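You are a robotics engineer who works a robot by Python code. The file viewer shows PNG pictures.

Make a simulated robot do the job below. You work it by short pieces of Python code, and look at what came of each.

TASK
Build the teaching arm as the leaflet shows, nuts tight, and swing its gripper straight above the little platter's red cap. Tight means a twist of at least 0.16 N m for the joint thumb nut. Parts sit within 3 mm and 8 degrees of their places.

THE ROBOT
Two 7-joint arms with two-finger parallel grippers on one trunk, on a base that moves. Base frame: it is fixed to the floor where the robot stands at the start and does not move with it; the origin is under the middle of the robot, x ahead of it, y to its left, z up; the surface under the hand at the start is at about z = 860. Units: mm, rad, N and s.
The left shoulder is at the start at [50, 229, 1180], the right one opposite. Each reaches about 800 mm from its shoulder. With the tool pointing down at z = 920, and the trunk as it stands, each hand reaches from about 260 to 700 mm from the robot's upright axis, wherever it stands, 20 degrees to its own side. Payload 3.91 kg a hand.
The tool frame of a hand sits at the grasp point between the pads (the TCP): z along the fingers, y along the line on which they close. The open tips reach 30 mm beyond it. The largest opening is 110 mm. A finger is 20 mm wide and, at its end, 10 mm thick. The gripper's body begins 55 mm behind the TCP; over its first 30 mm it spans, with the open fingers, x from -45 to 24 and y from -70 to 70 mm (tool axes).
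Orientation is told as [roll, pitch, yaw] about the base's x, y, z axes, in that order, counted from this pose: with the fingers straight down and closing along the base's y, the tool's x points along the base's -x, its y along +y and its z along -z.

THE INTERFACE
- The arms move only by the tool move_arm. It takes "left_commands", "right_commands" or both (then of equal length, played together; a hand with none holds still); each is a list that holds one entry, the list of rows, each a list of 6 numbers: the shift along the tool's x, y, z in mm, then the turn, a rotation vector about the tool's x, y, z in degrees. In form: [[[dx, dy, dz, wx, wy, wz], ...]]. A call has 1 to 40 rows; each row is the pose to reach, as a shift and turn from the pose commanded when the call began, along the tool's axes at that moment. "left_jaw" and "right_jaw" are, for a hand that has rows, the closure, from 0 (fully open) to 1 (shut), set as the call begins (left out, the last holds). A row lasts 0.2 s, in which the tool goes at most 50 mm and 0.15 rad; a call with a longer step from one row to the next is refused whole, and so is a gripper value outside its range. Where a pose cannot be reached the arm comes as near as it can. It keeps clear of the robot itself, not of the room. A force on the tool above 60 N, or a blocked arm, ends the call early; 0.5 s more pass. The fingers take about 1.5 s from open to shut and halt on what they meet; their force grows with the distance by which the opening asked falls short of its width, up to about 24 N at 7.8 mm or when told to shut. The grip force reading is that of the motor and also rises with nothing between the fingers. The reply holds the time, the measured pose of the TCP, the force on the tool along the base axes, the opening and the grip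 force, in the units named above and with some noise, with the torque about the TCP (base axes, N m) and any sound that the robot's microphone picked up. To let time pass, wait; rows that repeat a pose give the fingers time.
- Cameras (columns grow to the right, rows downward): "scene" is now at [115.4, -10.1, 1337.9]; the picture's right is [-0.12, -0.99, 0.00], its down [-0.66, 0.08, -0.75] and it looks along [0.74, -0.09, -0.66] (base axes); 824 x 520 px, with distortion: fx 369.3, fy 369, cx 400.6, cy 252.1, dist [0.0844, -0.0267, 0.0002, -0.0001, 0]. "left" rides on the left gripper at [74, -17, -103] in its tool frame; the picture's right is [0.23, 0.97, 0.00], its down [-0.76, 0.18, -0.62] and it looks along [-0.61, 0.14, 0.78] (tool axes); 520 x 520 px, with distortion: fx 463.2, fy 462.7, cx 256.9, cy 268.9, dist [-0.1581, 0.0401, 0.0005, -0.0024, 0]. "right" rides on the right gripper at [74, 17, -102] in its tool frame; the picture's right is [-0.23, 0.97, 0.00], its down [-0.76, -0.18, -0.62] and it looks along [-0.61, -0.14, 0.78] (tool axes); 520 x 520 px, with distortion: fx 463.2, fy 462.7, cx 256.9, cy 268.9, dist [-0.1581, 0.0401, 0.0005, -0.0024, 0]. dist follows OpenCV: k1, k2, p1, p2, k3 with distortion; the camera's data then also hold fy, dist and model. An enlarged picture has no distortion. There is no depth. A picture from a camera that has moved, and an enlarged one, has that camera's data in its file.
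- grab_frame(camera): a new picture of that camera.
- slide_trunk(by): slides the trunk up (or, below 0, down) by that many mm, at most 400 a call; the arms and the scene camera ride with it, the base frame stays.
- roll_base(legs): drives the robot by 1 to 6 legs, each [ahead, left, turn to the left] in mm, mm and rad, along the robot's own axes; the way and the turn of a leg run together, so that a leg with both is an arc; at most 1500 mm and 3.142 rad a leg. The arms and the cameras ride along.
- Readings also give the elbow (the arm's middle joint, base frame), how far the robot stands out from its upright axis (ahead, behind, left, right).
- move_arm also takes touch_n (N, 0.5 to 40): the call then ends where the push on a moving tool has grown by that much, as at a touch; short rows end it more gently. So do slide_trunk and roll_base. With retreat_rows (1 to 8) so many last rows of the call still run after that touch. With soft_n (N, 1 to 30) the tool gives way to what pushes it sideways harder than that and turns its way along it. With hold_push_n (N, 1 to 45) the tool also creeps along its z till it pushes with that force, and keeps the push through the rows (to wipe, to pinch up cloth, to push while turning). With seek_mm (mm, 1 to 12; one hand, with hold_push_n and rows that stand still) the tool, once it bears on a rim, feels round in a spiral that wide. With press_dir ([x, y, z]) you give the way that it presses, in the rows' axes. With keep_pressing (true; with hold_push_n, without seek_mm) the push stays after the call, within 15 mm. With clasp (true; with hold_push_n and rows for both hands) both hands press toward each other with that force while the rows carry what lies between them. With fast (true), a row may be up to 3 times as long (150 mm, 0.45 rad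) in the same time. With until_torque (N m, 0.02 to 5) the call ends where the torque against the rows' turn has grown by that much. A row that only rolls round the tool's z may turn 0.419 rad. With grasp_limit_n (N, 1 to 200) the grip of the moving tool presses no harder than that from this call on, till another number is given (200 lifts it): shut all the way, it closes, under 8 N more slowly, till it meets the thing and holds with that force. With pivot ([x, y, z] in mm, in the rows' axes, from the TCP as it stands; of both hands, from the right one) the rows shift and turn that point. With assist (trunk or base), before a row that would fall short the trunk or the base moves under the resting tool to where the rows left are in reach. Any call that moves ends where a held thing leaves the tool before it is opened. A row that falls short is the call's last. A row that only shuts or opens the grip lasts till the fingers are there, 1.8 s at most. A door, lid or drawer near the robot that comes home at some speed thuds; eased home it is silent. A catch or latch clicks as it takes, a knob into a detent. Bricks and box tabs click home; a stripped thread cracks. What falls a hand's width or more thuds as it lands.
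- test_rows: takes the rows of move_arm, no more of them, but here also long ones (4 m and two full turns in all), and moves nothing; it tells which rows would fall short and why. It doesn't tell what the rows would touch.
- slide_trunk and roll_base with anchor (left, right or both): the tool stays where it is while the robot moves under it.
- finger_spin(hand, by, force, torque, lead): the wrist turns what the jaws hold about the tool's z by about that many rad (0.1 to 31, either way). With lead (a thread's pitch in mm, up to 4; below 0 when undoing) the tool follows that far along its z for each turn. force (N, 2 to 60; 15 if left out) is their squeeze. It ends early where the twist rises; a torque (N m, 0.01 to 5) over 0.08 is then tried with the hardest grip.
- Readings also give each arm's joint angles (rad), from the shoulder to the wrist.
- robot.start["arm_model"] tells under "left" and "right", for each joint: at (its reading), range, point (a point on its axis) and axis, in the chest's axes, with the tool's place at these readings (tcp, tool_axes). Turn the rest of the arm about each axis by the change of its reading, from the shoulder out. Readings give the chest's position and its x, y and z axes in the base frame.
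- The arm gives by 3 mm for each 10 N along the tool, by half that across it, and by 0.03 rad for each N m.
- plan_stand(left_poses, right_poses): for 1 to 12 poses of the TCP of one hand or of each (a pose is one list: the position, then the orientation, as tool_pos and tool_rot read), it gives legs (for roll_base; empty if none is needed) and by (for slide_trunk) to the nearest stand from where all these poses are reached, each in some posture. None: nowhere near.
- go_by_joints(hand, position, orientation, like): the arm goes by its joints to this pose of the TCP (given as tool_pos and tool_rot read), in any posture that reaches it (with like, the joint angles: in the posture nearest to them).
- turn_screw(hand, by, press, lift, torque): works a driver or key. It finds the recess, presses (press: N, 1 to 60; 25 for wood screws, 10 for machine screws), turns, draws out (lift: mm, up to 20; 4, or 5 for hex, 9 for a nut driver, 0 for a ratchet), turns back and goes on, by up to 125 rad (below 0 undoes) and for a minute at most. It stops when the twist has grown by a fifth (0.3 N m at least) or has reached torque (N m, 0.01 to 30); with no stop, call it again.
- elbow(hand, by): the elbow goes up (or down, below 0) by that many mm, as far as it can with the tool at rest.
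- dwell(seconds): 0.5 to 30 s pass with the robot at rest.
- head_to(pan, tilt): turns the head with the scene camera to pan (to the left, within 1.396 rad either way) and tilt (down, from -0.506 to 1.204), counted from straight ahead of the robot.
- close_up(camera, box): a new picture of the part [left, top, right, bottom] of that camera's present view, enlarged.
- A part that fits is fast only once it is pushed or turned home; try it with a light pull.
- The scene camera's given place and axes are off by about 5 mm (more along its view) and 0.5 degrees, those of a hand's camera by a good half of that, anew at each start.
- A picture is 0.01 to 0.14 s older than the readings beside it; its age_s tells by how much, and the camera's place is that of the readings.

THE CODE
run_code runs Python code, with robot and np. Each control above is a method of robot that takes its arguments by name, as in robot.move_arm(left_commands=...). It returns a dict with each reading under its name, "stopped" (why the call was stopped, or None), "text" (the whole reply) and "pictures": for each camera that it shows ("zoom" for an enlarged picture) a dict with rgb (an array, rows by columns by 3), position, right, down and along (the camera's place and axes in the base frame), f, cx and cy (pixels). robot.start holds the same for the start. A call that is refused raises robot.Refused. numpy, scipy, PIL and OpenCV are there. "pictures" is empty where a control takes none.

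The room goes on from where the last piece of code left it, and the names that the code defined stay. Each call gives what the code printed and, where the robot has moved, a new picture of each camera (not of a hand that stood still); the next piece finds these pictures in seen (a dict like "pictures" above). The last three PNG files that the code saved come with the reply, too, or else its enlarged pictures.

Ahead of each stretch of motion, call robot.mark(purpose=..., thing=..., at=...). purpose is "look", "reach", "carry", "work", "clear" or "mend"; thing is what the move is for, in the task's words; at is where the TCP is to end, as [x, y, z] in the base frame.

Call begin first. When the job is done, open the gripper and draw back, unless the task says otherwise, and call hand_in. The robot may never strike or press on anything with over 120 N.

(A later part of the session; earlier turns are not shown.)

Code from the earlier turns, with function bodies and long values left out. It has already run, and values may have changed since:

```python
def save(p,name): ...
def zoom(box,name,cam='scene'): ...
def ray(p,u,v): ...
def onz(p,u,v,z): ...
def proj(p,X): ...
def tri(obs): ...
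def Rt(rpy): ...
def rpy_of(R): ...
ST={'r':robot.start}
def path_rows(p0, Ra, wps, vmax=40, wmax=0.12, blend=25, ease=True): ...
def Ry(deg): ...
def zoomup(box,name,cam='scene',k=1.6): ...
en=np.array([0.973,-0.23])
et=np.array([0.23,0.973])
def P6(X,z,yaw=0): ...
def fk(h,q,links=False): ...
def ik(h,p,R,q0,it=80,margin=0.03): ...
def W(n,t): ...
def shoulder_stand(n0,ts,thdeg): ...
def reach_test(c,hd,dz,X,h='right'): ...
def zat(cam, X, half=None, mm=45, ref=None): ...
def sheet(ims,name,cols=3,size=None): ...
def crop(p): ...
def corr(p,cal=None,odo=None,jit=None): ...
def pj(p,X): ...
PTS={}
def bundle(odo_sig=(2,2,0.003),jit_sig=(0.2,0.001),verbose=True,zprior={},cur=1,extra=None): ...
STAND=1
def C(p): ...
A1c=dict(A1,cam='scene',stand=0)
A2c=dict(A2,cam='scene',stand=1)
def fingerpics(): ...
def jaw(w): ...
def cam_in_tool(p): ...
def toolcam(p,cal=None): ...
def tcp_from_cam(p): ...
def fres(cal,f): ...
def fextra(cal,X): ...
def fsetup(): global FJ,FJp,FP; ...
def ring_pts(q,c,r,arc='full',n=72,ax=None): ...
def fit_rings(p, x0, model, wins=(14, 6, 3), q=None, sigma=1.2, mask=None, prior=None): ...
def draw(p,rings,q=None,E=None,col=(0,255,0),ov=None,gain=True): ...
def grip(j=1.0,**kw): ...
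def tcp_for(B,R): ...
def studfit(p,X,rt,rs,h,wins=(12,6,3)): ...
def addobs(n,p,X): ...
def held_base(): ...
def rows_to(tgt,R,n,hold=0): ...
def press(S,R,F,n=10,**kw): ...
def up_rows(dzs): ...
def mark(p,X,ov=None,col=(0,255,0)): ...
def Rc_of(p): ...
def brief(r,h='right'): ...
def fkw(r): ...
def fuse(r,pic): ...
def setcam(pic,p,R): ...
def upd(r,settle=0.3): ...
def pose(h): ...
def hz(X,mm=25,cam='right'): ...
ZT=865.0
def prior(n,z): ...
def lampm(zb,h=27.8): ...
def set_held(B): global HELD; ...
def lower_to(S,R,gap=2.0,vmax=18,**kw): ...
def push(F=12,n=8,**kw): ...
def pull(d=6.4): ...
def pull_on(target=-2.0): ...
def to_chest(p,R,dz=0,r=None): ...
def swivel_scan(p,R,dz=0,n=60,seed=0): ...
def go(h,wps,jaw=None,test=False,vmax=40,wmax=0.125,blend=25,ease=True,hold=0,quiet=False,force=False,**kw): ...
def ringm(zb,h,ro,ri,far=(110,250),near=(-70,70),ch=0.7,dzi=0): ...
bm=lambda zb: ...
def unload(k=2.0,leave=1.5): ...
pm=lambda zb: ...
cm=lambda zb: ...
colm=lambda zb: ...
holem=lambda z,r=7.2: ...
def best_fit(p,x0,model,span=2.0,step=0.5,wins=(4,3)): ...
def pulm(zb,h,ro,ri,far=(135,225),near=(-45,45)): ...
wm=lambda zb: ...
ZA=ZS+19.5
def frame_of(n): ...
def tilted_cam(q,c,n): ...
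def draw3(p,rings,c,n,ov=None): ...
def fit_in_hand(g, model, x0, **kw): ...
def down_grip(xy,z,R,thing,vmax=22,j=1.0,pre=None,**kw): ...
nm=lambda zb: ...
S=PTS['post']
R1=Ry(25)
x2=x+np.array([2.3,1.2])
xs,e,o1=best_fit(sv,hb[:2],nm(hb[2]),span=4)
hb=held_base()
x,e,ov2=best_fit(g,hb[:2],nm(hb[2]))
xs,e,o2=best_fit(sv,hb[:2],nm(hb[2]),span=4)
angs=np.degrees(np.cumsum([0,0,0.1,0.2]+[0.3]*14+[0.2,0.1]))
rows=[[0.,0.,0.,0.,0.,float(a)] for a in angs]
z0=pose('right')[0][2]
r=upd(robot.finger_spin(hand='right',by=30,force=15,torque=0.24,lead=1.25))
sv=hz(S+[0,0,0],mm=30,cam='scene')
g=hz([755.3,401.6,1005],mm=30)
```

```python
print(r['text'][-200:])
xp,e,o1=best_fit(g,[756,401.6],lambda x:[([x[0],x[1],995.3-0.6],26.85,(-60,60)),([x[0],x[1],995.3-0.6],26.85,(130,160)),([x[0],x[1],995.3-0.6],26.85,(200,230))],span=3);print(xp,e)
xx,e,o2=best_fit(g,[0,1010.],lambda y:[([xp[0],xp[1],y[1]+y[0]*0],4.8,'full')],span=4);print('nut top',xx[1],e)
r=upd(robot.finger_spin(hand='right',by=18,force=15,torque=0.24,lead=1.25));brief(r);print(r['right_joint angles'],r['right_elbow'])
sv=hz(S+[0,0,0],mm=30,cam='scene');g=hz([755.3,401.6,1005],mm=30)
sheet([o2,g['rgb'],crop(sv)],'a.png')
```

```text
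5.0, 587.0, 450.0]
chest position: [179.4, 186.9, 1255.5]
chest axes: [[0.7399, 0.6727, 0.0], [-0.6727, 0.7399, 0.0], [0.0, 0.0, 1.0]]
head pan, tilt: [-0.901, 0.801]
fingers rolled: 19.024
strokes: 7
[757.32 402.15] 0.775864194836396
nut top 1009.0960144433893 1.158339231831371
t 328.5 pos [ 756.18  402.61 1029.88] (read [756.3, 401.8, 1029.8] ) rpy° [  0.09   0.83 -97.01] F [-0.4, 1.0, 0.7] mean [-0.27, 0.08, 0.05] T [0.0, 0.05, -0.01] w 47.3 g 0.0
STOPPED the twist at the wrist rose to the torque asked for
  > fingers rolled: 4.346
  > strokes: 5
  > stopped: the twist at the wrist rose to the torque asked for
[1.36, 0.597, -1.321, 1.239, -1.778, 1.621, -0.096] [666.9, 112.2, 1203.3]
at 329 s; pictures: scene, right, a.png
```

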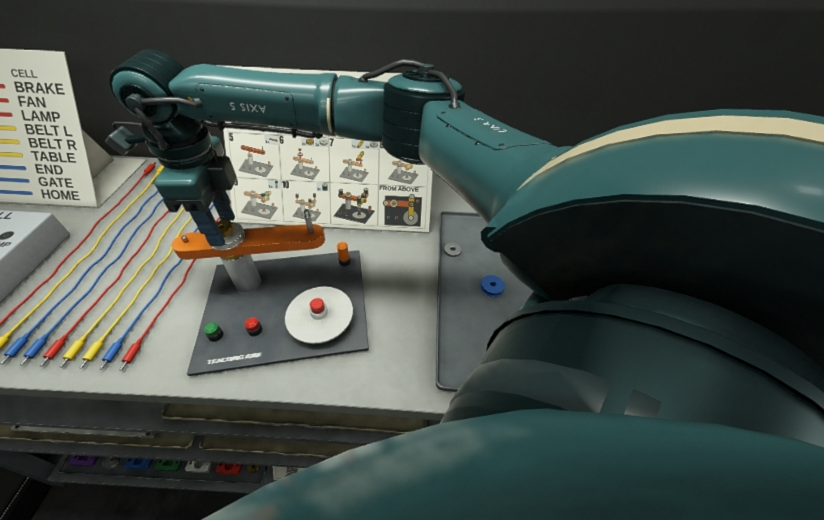

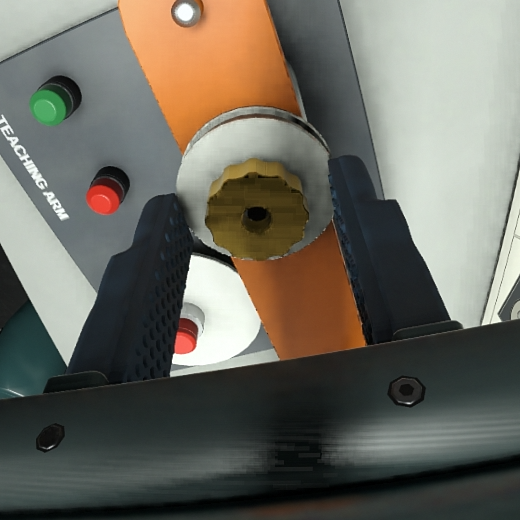

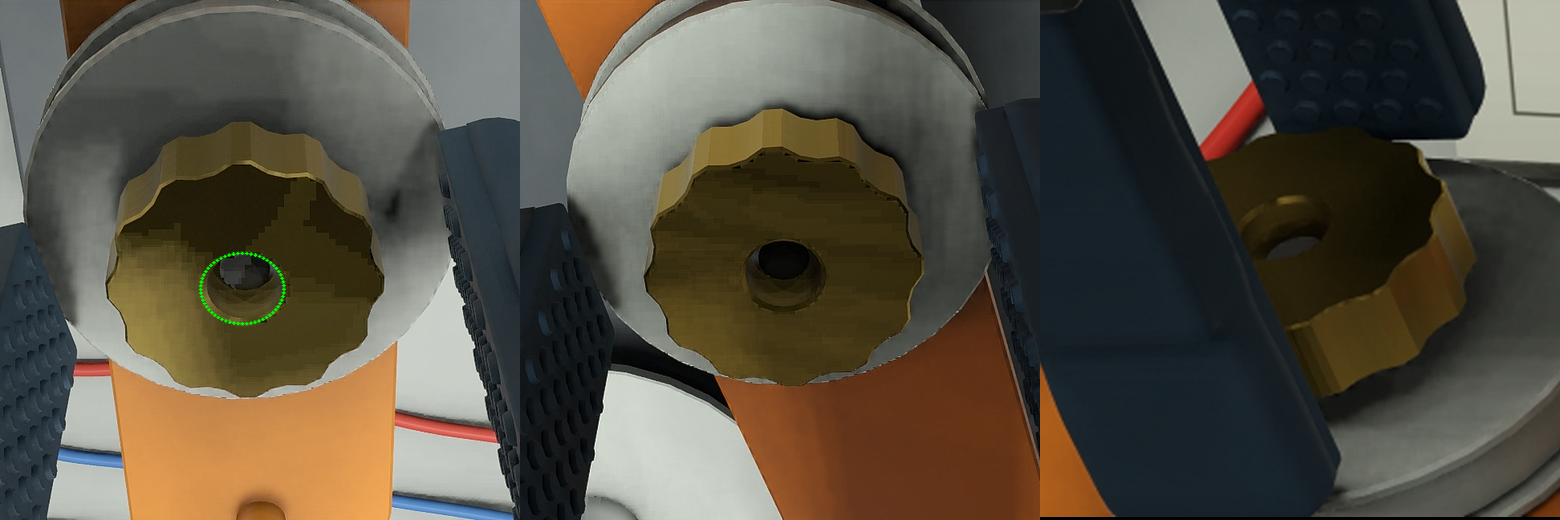

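```python
cur=dict(robot.grab_frame(camera='scene')['pictures']['scene'],cam='scene',stand=STAND)
for nm_,a,b,c_ in [('tr',(343,48),(442,28),(438,73)),('br',(340,195),(433,205),(429,231)),('tl',(146,38),(200,20),(216,64)),('bl',(160,183),(219,196),(233,221))]:
    X,res=tri([(C(A1c),*a),(C(A2c),*b),(C(cur),*c_)]);print(nm_,X,res,'n',X[:2]@en,'t',X[:2]@et)
EL=np.array([752.5,272.3,1030.])
sv=hz(EL-[0,0,20],mm=40,cam='scene')
sheet([mark(sv,[EL,EL-[0,0,46.5]])],'a.png')
```

```text
tr [ 988.75    9.39 1124.87] [0.88, 1.39, 0.66] n 959.8965216070474 t 236.55436262130195
br [828.98  46.23 874.79] [1.48, 3.03, 2.23] n 795.960774247854 t 235.64850014879158
tl [1085.93  417.39 1125.  ] [0.79, 1.7, 1.64] n 960.6059071286378 t 655.8847138134477
bl [939.09 455.1  865.03] [1.57, 3.94, 2.48] n 809.0650983607902 t 658.8061548260151
at 329 s; pictures: a.png
```

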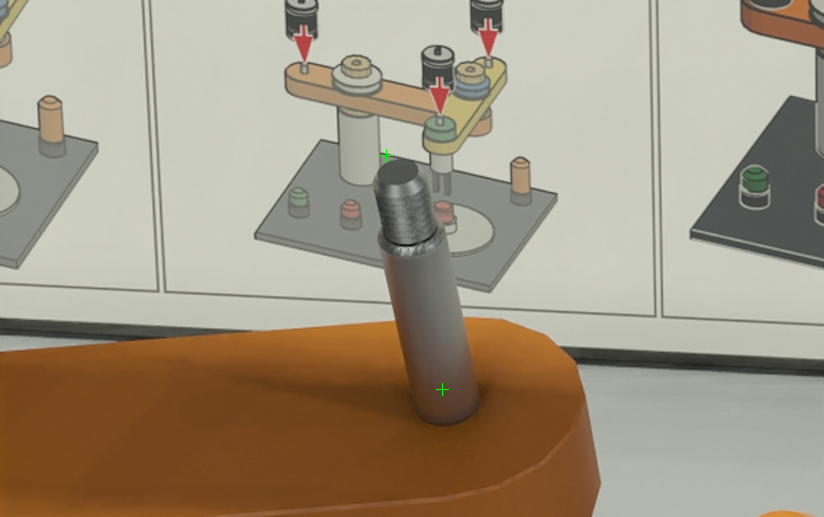

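```python
B=PTS['gwasher'];print(B)
p0,Ra=pose('right');R1=Ry(-103)
robot.mark(purpose='reach',thing='grey washer',at=[B[0],B[1],897])
wps=[(p0+[0,0,50],Ra),([755,220,1080],Ry(-100)),([B[0]-4,B[1]+30,985],R1),([B[0],B[1],938],R1)]
r=go('right',wps,blend=22,vmax=44,hold=1,jaw=jaw(52));print(r['right_joint angles'])
g=hz(B-[0,0,4],mm=26)
x,e,ov=best_fit(g,[B[0],B[1],8,16.8],lambda x:pulm(ZT,x[2],x[3],6.22,far=(110,250),near=(-60,60))(x),span=3);print(x,e)
sv=hz([755,370,995],mm=85,cam='scene')
sheet([ov,sv['rgb']],'a.png')
```

```text
[775.38  11.72 872.83]
t 331.8 pos [776.48  11.06 937.74] (read [776.9, 10.5, 937.7] ) rpy° [   0.07   -0.05 -102.82] F [0.3, -0.6, 0.2] mean None T [0.0, 0.0, 0.07] w 52.2 g 0.1
[0.963, 1.635, -1.414, 1.726, -1.606, 1.122, -0.508]
[776.27  12.59   8.65  16.63] 0.5342191820525157
at 332 s; pictures: scene, right, a.png
```

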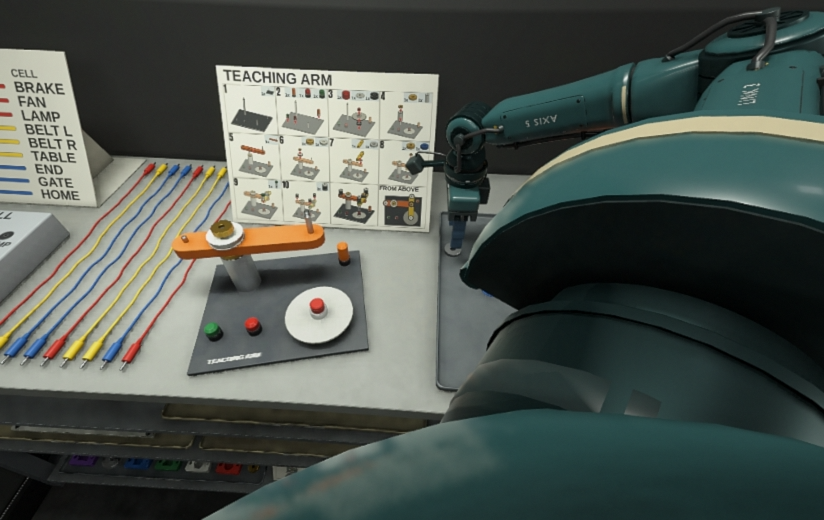

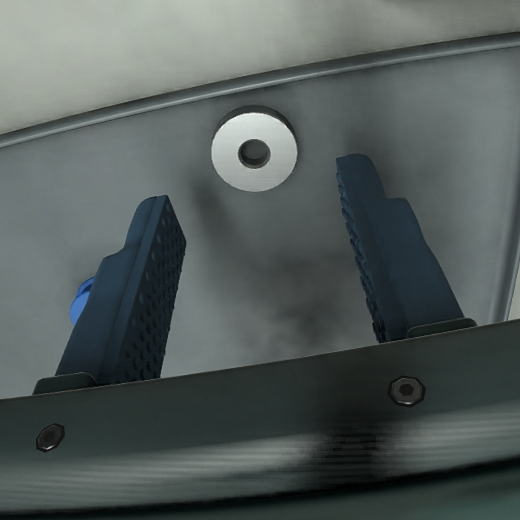

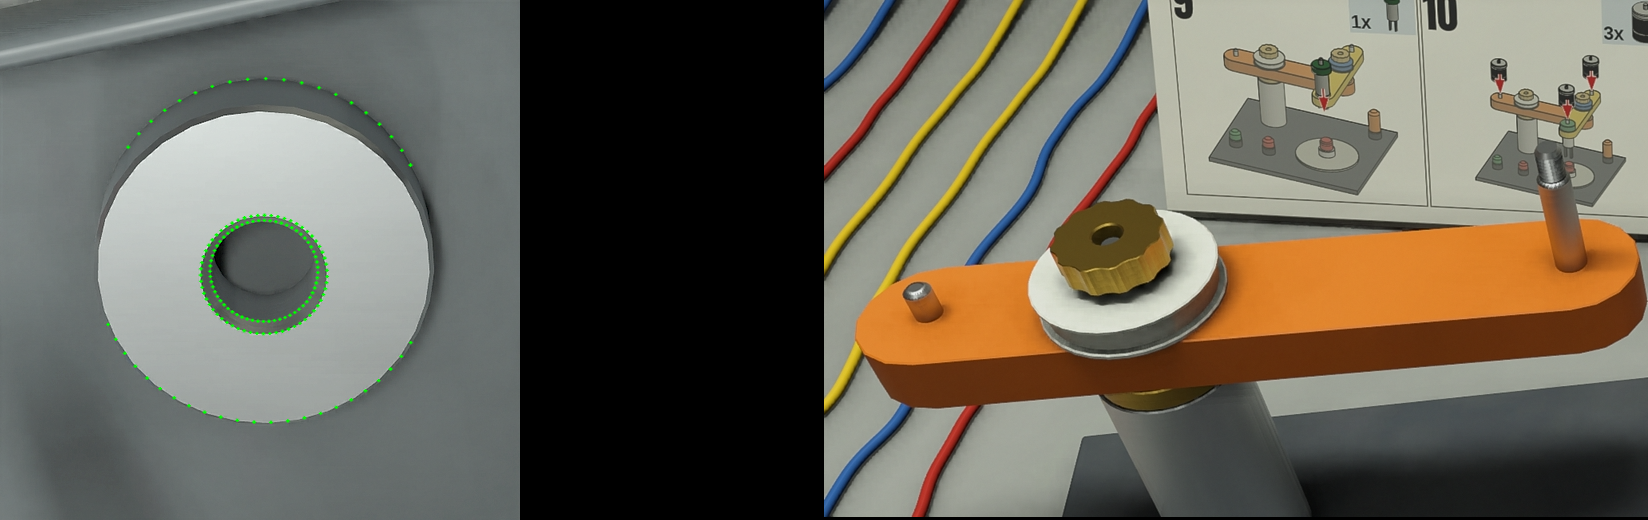

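```python
xc=x.copy();wm=lambda zb:pulm(zb,8.2,16.7,6.22)
down_grip(xc,ZT+31.8,R1,'grey washer',vmax=18)
g=hz([xc[0],xc[1],ZT+5],mm=26)
x,e,ov1=best_fit(g,xc[:2],wm(ZT),span=3);print(x,e);set_held([*x,ZT])
EL=np.array([752.3,271.6,1028.]);R1=Ry(-90);p0,Ra=pose('right')
hov=tcp_for(EL+[0,0,48],R1)
robot.mark(purpose='carry',thing='grey washer',at=tcp_for([EL[0],EL[1],ZA],R1).tolist())
wps=[(p0+[0,0,90],Ra),([hov[0]+3,hov[1]-90,hov[2]+8],Ry(-93)),(hov,R1)]
r=go('right',wps,blend=50,vmax=42,hold=1);hb=held_base();print(r['right_joint angles'],hb)
g=hz(hb+[0,0,4],mm=26);x,e,ov2=best_fit(g,hb[:2],wm(hb[2]));print(x,e)
zg=hz(EL-[0,0,15],mm=22);sv=hz(EL+[0,0,15],mm=50,cam='scene')
topm=lambda z:(lambda x:[([x[0],x[1],z],3.0,'full')])
x2,e2,o2=best_fit(zg,EL[:2],topm(EL[2]),span=4);xp,e,o3=best_fit(sv,EL[:2],topm(EL[2]),span=4)
X,res=tri([(C(zg),*pj(C(zg),[*x2,EL[2]])),(C(sv),*pj(C(sv),[*xp,EL[2]]))]);print(x2,xp,X,res)
xs,e,o4=best_fit(sv,hb[:2],holem(hb[2]+8.2,6.22),span=4);print('washer by scene',xs,e)
print(tri([(C(g),*pj(C(g),[*x,hb[2]+8.2])),(C(sv),*pj(C(sv),[*xs,hb[2]+8.2]))]))
sheet([ov2,o2,draw(sv,topm(EL[2])(xp),ov=o4)[:,152:672]],'a.png')
```

```text
t 333.9 pos [774.57  12.25 898.56] (read [775.3, 11.7, 897.9] ) rpy° [   0.05   -0.14 -103.29] F [1.3, 0.2, -0.4] mean [-0.03, 0.26, -0.13] T [0.03, 0.01, -0.01] w 33.0 g 24.2
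[774.67  12.02] 0.6410169622836159
held [-0.12  0.12 33.56]
t 336.7 pos [ 752.33  272.55 1109.01] (read [753.6, 272.0, 1108.5] ) rpy° [ -0.19   0.09 -89.83] F [-0.7, 0.1, -0.6] mean None T [-0.04, 0.0, 0.02] w 32.8 g 24.3
[1.37, 0.991, -1.162, 1.655, -1.66, 1.817, -0.206] [ 752.34  272.48 1075.45]
[752.37 272.48] 0.5837795469749041
[752.54 272.14] [750.97 270.91] [ 752.49  271.35 1026.63] [0.23, 0.23]
washer by scene [755.72 270.9 ] 1.1950415406333585
(array([ 752.96,  271.64, 1084.6 ]), [1.32, 1.32])
at 337 s; pictures: scene, right, a.png
```

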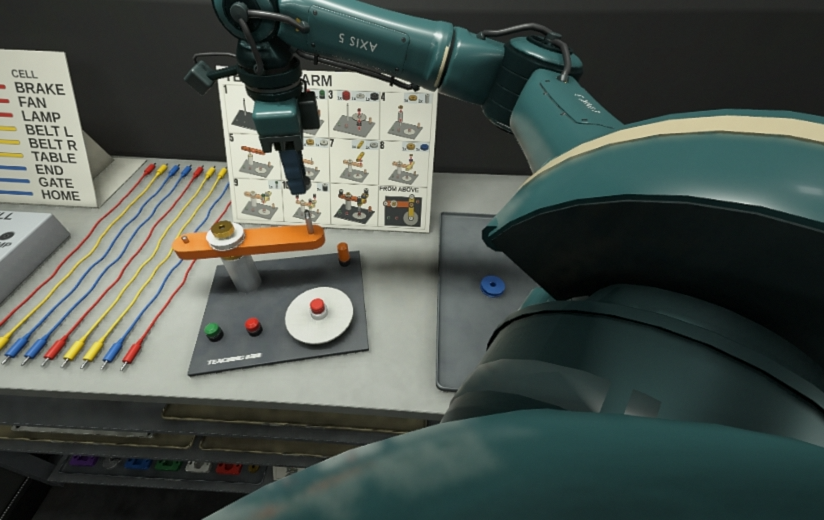

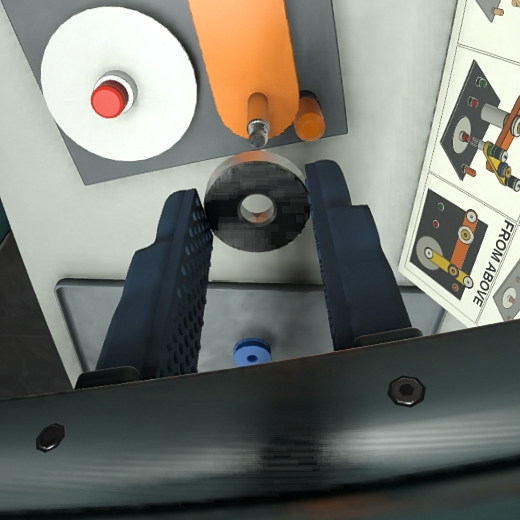

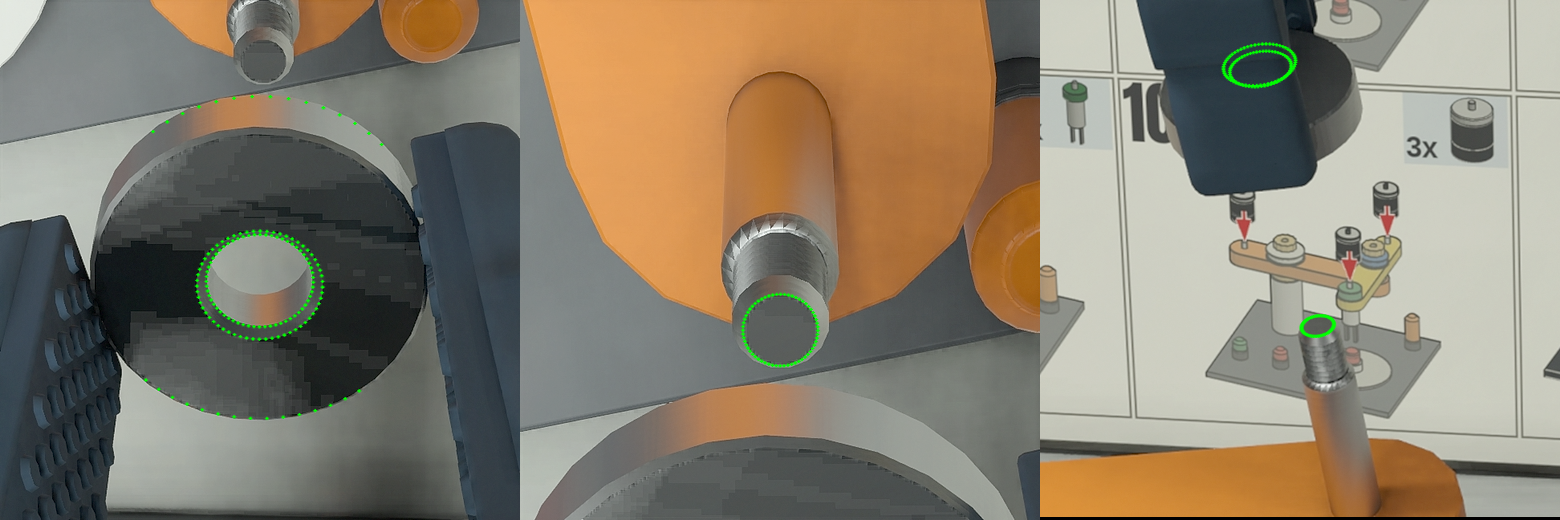

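```python
set_held([x[0],x[1],hb[2]])
EL=np.array([752.5,271.5,1026.6]);ZE=981.5
robot.mark(purpose='work',thing='grey washer',at=tcp_for([EL[0],EL[1],ZE],R1).tolist())
lower_to(EL,R1,gap=4,vmax=18)
r=go('right',[(tcp_for([EL[0],EL[1]+0.6,ZE+5],R1),R1)],vmax=5,touch_n=6);print(held_base())
assert not r['stopped']
r=push(5,5)
sv=hz([752.5,272,995],mm=40,cam='scene');g=hz(held_base()+[0,0,10],mm=30)
sheet([g['rgb'],crop(sv)],'a.png')
```

```text
held [-0.11  0.14 33.56]
t 338.1 pos [ 751.45  270.01 1062.73] (read [751.4, 269.8, 1062.1] ) rpy° [ -0.25   0.09 -89.88] F [-0.3, 0.1, 0.0] mean None T [0.0, -0.01, 0.01] w 32.8 g 24.2
t 340.6 pos [ 753.28  272.81 1021.53] (read [753.2, 273.0, 1021.2] ) rpy° [  0.37  -0.03 -89.86] F [-0.2, -1.3, -1.1] mean None T [-0.03, -0.03, 0.0] w 32.8 g 24.6
[753.64 272.68 987.97]
t 341.9 pos [ 754.56  273.19 1014.04] (read [754.5, 272.5, 1014.0] ) rpy° [  0.34   0.08 -89.84] F [1.1, -1.3, 3.3] mean [0.19, -0.36, 0.49] T [-0.02, 0.05, -0.01] w 32.8 g 24.1
part base [754.91 273.12 980.48]
at 342 s; pictures: scene, right, a.png
```

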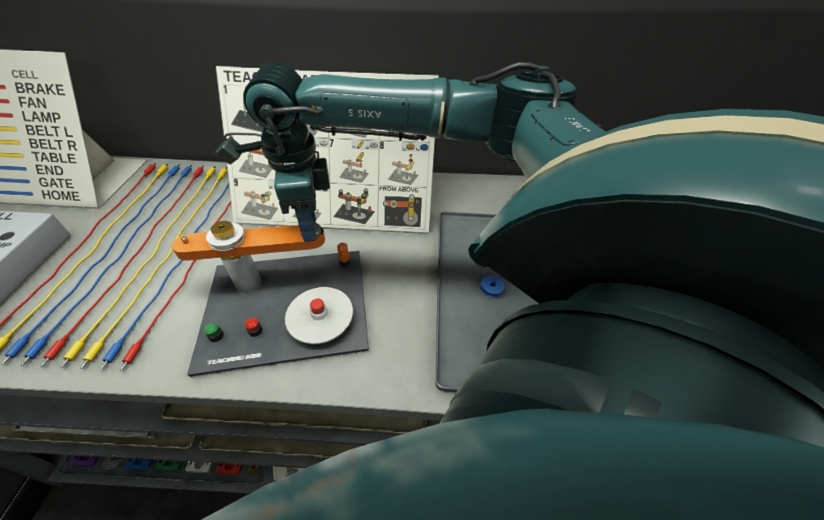

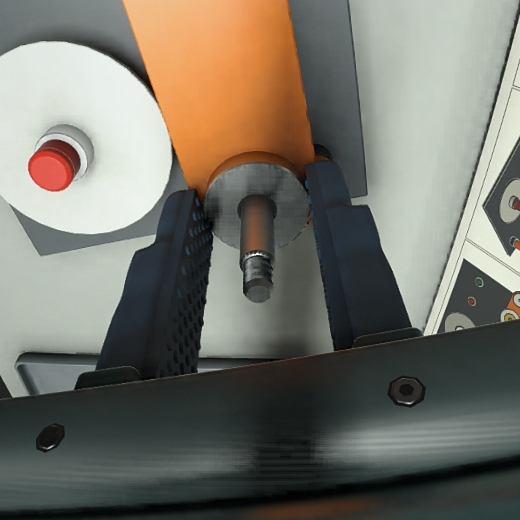

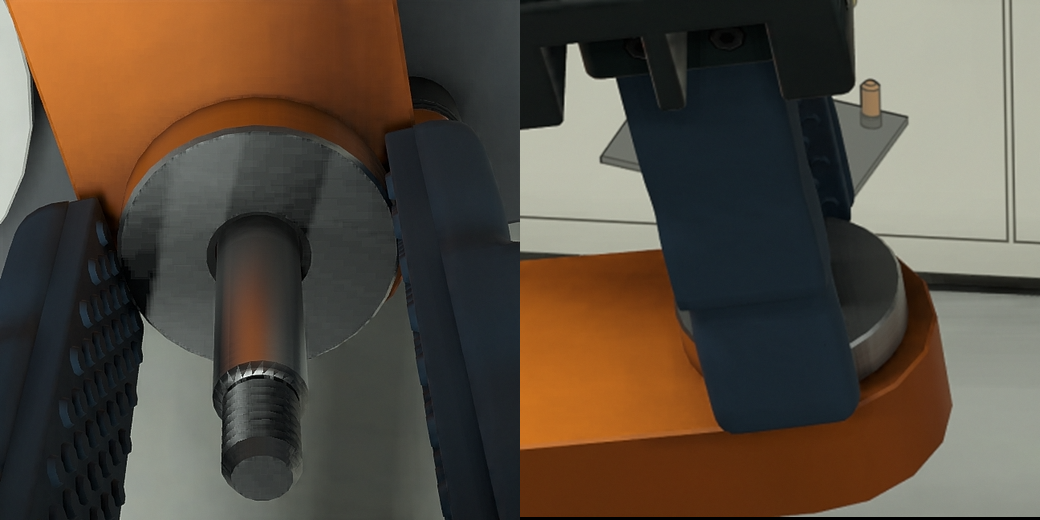

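```python
robot.mark(purpose='clear',thing='grey washer',at=[753,272,1072])
unload(leave=0.8);r=grip(jaw(54))
YH=PTS['yarmH'];YA=PTS['yarmA'];d=(YA-YH)[:2];LY=np.linalg.norm(d);d/=LY;ya=np.degrees(np.arctan2(d[1],d[0]))-360;print(YH,YA,LY,ya)
B=np.array([*(YH[:2]+15*d),881]);p0,Ra=pose('right');R1=Ry(ya)
wps=[(p0+[0,0,60],Ra),([745,150,1075],Ry(-110)),([B[0]+5,B[1]+50,1010],Ry(ya+5)),([B[0],B[1],952],R1)]
robot.mark(purpose='reach',thing='yellow arm',at=[B[0],B[1],898])
r=go('right',wps,blend=22,vmax=44,hold=1);print(r['right_joint angles'])
g=hz(YH,mm=24);g2=hz(YA,mm=24)
xh,e,o1=best_fit(g,YH[:2],holem(881.3,6.22),span=3);print(xh,e)
xa,e,o2=best_fit(g2,[*YA[:2],13.2],lambda x:holem(881.3,x[2])(x),span=3);print(xa,e)
sv=hz([752.5,272,1005],mm=40,cam='scene')
sheet([o1,o2,crop(sv)],'a.png')
```

```text
t 342.4 pos [ 754.62  273.36 1014.01] (read [754.6, 272.7, 1014.0] ) rpy° [  0.26   0.   -89.84] F [-0.2, -2.8, 2.4] mean None T [-0.04, 0.05, 0.04] w 32.8 g 24.0
t 343.2 pos [ 754.14  273.52 1013.8 ] (read [754.7, 273.4, 1014.0] ) rpy° [  0.2   -0.15 -90.45] F [-0.1, 0.3, 0.4] mean [-0.06, -0.24, 0.59] T [-0.02, 0.02, -0.02] w 53.9 g 0.1
[ 706.75 -311.5   881.74] [ 608.75 -296.36  880.49] 99.1592559049143 -188.78153665792348
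t 347.4 pos [ 694.85 -310.39  950.95] (read [694.8, -310.5, 950.6] ) rpy° [ -0.36  -0.   171.81] F [-0.5, -0.5, 0.0] mean None T [0.02, -0.01, -0.01] w 53.9 g 0.0
[1.26, 2.14, -1.937, 1.356, -1.22, 1.009, -0.038]
[ 707.5  -314.21] 0.49952065072069524
[ 609.59 -298.52   13.15] 0.5357491850683099
at 347 s; pictures: scene, right, a.png
```

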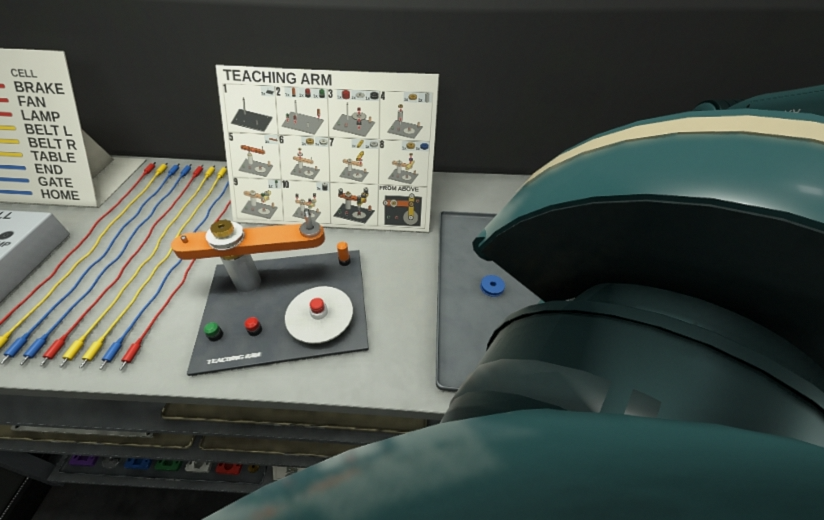

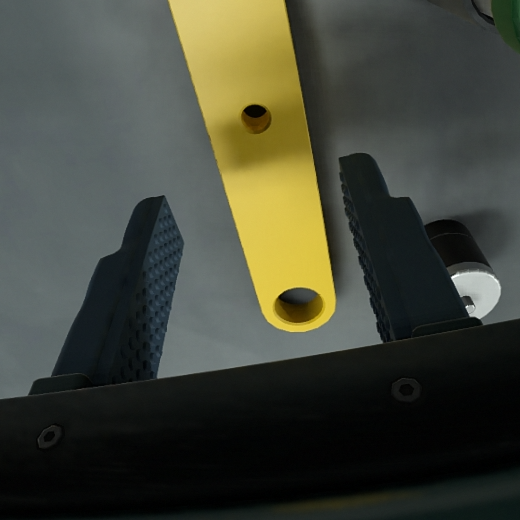

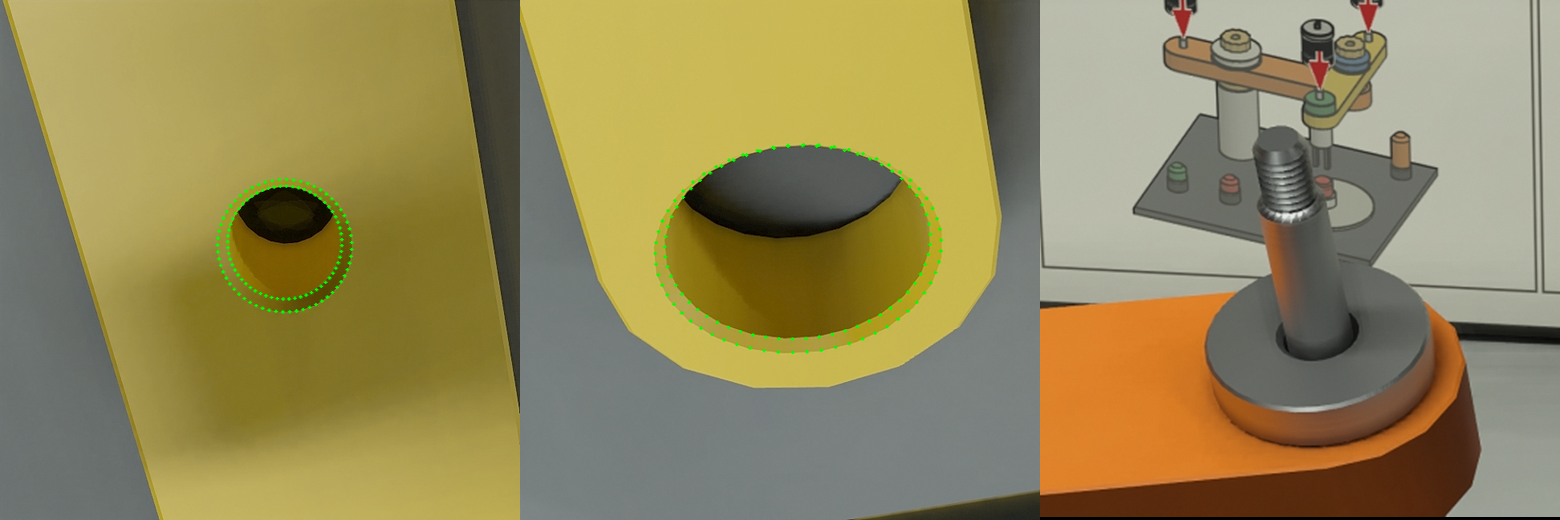

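```python
d=xa[:2]-xh;LY=np.linalg.norm(d);d/=LY;ya=np.degrees(np.arctan2(d[1],d[0]));print(LY,ya)
R1=Ry(ya);B=xh+15*d+[0,0.7]
down_grip(B,ZT+33,R1,'yellow arm',vmax=20)
g=hz([*xh,881],mm=22)
x,e,ov1=best_fit(g,xh,holem(881.3,6.22),span=4);print(x,e);set_held([*x,ZT])
g2=hz([*xa[:2],881],mm=24)
EL=np.array([754.0,272.0,1026.6]);R1=Ry(179.3);p0,Ra=pose('right')
hov=tcp_for(EL+[0,0,20],R1)
robot.mark(purpose='carry',thing='yellow arm',at=tcp_for([EL[0],EL[1],ZE+8],R1).tolist())
wps=[(p0+[0,0,85],Ra),([715,0,1070],Ry(175)),([hov[0]-3,hov[1]-50,hov[2]+14],Ry(179)),(hov,R1)]
r=go('right',wps,blend=35,vmax=40,hold=1);hb=held_base();print(r['right_joint angles'],hb)
g=hz(hb+[0,0,12],mm=30);x,e,ov2=best_fit(g,hb[:2],holem(hb[2]+16.3,6.22));print(x,e)
sv=hz(EL+[0,0,15],mm=60,cam='scene')
sheet([ov1,ov2,draw(sv,[(hb+[0,0,16.3],6.22,'full'),(EL,3,'full')])[:,152:672]],'a.png')
```

```text
99.15957748075111 170.89607611366077
t 349.8 pos [ 693.78 -310.71  897.8 ] (read [692.9, -310.9, 897.1] ) rpy° [  0.13   0.02 170.49] F [0.1, 0.7, -0.1] mean [-0.25, 0.06, 0.11] T [0.0, 0.0, 0.01] w 37.6 g 23.8
[ 708.21 -313.32] 0.6511839656376941
held [14.65  0.11 32.8 ]
t 354.2 pos [ 737.46  273.22 1077.67] (read [736.8, 272.4, 1076.8] ) rpy° [  0.09  -0.22 179.53] F [0.0, -0.3, -1.1] mean None T [0.04, 0.04, 0.03] w 37.6 g 23.4
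[1.194, 0.977, -1.03, 1.721, -1.745, 1.82, 1.41] [ 751.99  272.93 1044.82]
[752.09 272.91] 0.5058946505177175
at 354 s; pictures: scene, right, a.png
```

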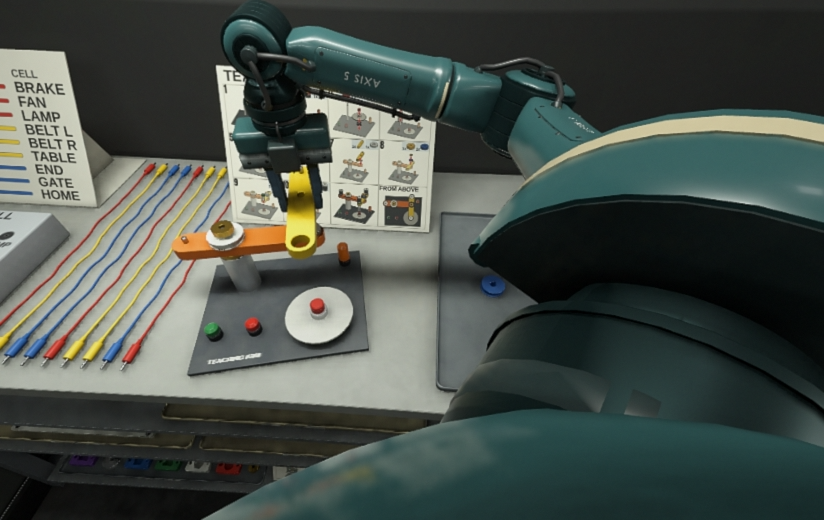

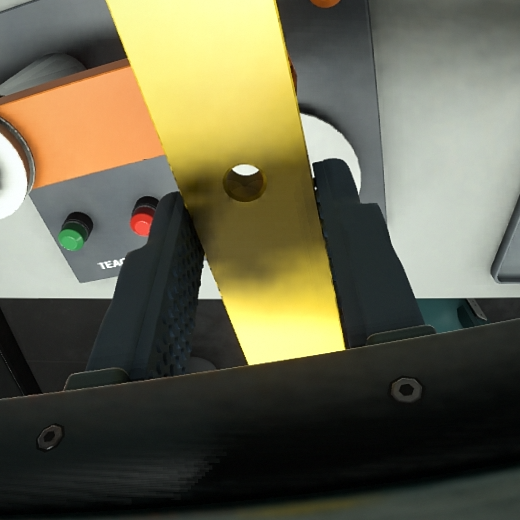

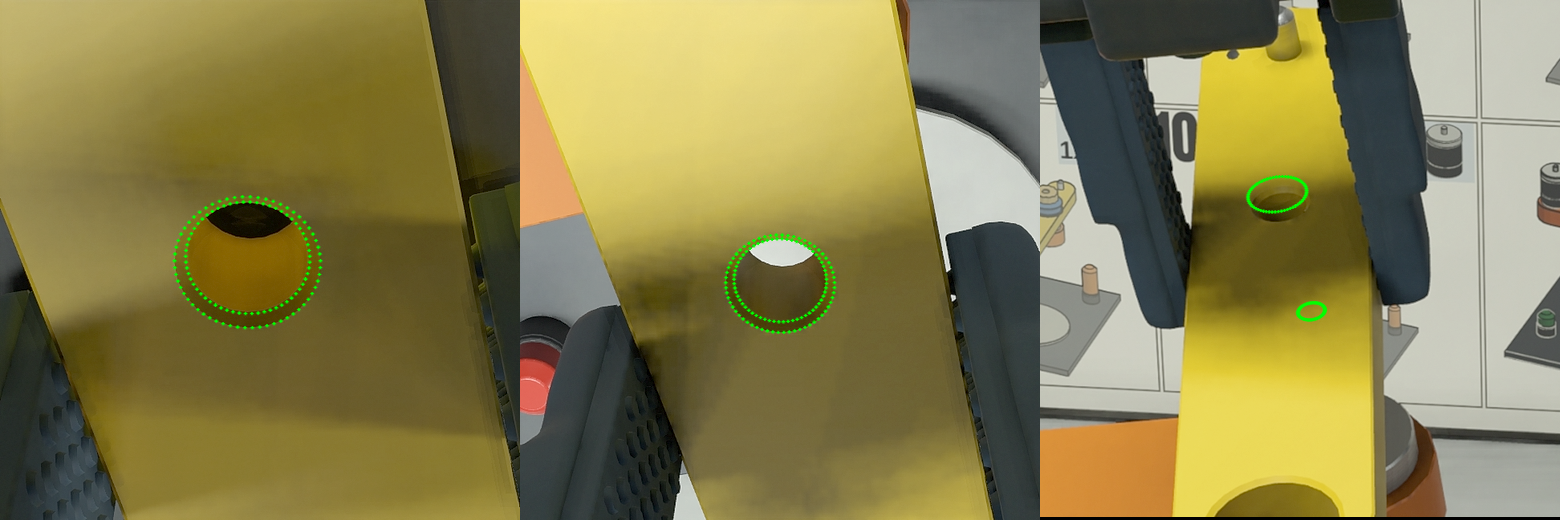

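```python
sw=hz([752.5,272,1005],mm=40,cam='scene')
print('stud top',onz(C(sw),239+152,138,1026.6),'washer',onz(C(sw),277+152,338,ZE+8))
xs,e,o4=best_fit(sv,hb[:2]-[2,0],holem(hb[2]+16.3,6.22),span=4);print('hole by scene',xs,e)
X,res=tri([(C(g),*pj(C(g),[*x,hb[2]+16.3])),(C(sv),*pj(C(sv),[*xs,hb[2]+16.3]))]);print(X,res,hb[2]+16.3)
W_=onz(C(sw),277+152,338,ZE+8)
sheet([draw(sw,[(W_,16,'full'),(W_-[0,0,7.5],16.7,'near')]),o4],'a.png')
```

```text
stud top [ 754.53  270.99 1026.6 ] washer [752.06 272.03 989.5 ]
hole by scene [748.42 272.21] 0.4893176467433846
[ 751.12  272.92 1059.17] [0.3, 0.3] 1061.1156351796433
at 354 s; pictures: a.png
```

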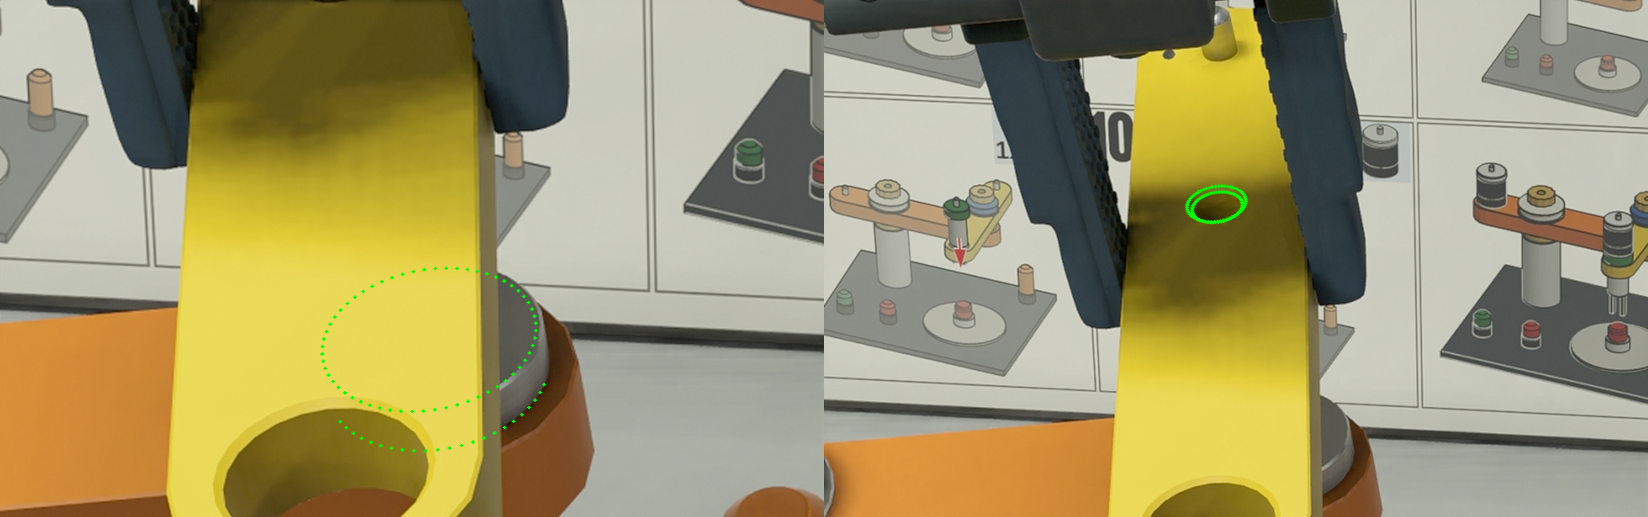

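```python
set_held([751.3,272.9,hb[2]-0.7])
EL=np.array([754.0,271.3,1026.6])
robot.mark(purpose='work',thing='yellow arm',at=tcp_for([EL[0],EL[1],ZE+8],R1).tolist())
r=go('right',[(tcp_for(EL+[0,0,7],R1),R1),(tcp_for([EL[0],EL[1]+0.5,ZE+13],R1),R1)],vmax=4.5,touch_n=5,blend=4);print(held_base())
if not r['stopped']: r=push(5,6)
hb=held_base();sv=hz([752.5,272,1005],mm=60,cam='scene');g=hz(hb+[0,0,20],mm=22)
sheet([g['rgb'],crop(sv)],'a.png')
```

```text
held [13.97  0.15 33.5 ]
t 357.2 pos [ 739.8   272.39 1028.6 ] (read [738.3, 271.6, 1029.2] ) rpy° [  0.14   0.33 179.1 ] F [-1.1, -0.5, -2.4] mean None T [0.01, -0.02, -0.02] w 37.6 g 23.2
[753.96 271.94 995.18]
t 358.6 pos [ 740.49  272.53 1022.02] (read [739.7, 272.3, 1022.0] ) rpy° [ -0.09   0.52 179.08] F [-0.5, -2.6, 3.8] mean [0.04, -0.89, 0.46] T [0.03, -0.04, -0.04] w 37.6 g 23.9
part base [754.76 272.2  988.64]
at 359 s; pictures: scene, right, a.png
```

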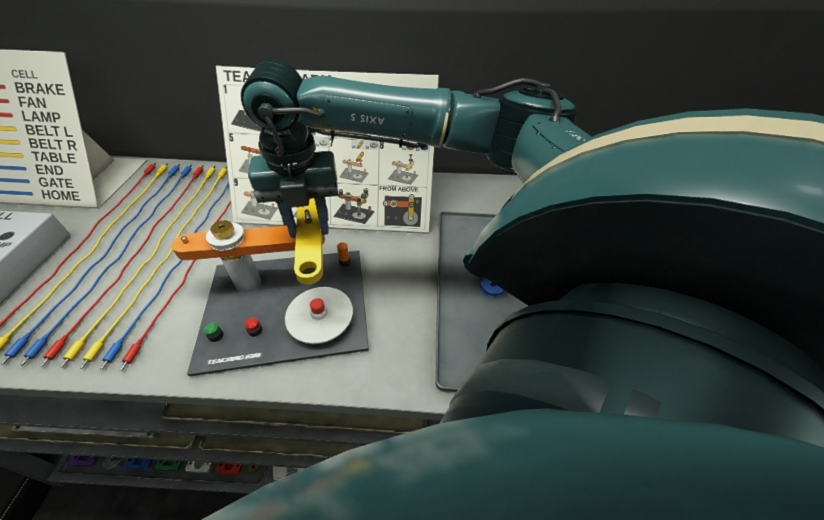

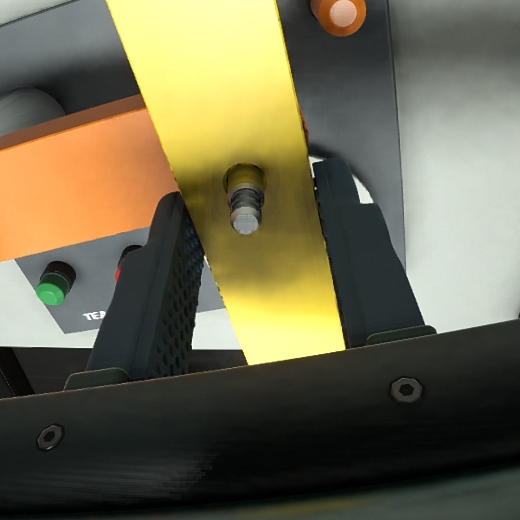

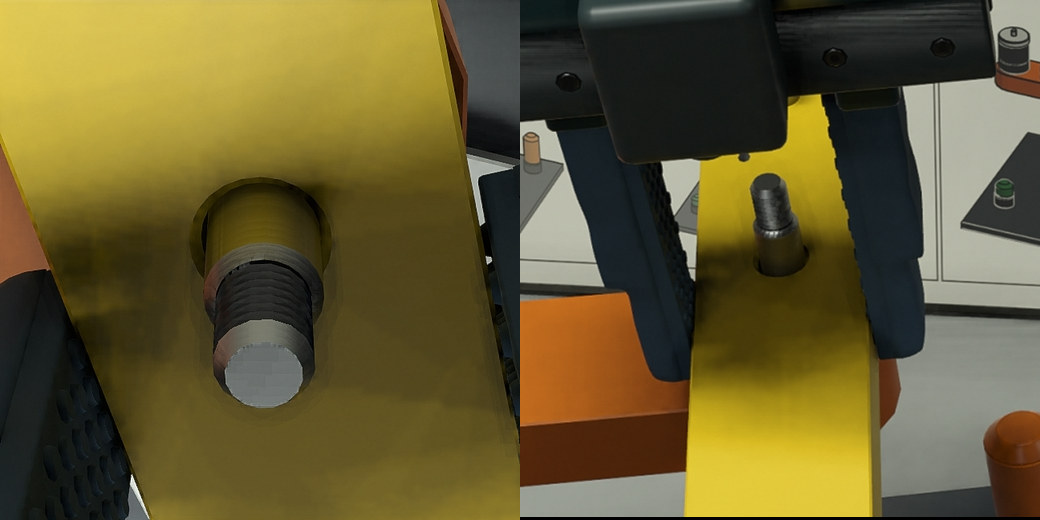

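```python
robot.mark(purpose='clear',thing='yellow arm',at=[740,272,1072])
unload(leave=0.5);r=grip(jaw(60))
B=PTS['blue'];p0,Ra=pose('right');R1=Ry(-110)
wps=[(p0+[0,0,55],Ra),([715,170,1075],Ry(-150)),([B[0]+3,B[1]+25,985],Ry(-113)),([B[0],B[1],940],R1)]
robot.mark(purpose='reach',thing='blue pulley',at=[B[0],B[1],897])
r=go('right',wps,blend=22,vmax=44,hold=1);print(r['right_joint angles'])
g=hz(B-[0,0,5],mm=30)
x,e,ov=best_fit(g,[B[0],B[1],11.5,20.9],lambda x:pulm(ZT,x[2],x[3],6.22,far=(110,250),near=(-60,60))(x),span=3);print(x,e)
sv=hz([730,272,1005],mm=75,cam='scene')
xp,e,o3=best_fit(sv,EL[:2],topm(EL[2]),span=4);print('stud',xp,e)
sheet([ov,o3],'a.png')
```

```text
t 359.1 pos [ 740.57  272.52 1022.03] (read [739.8, 272.3, 1022.0] ) rpy° [ -0.07   0.51 179.08] F [-0.2, -1.0, 2.7] mean None T [0.05, -0.04, 0.0] w 37.6 g 23.8
t 360.6 pos [ 739.74  272.56 1022.72] (read [739.8, 272.4, 1022.3] ) rpy° [  0.01   0.4  179.12] F [0.4, 0.3, 0.8] mean [0.13, 0.02, -0.15] T [-0.01, 0.02, 0.02] w 59.9 g 0.0
t 363.9 pos [672.41 -35.69 939.73] (read [672.8, -36.8, 938.8] ) rpy° [  -0.14    0.08 -110.07] F [0.8, 0.9, -0.5] mean None T [0.03, -0.01, 0.01] w 59.9 g 0.2
[0.792, 1.932, -1.491, 2.094, -1.676, 0.874, -0.272]
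[673.07 -34.75  11.78  20.9 ] 0.46298335482235253
stud [753.72 270.84] 0.03637414231458515
at 364 s; pictures: scene, right, a.png
```

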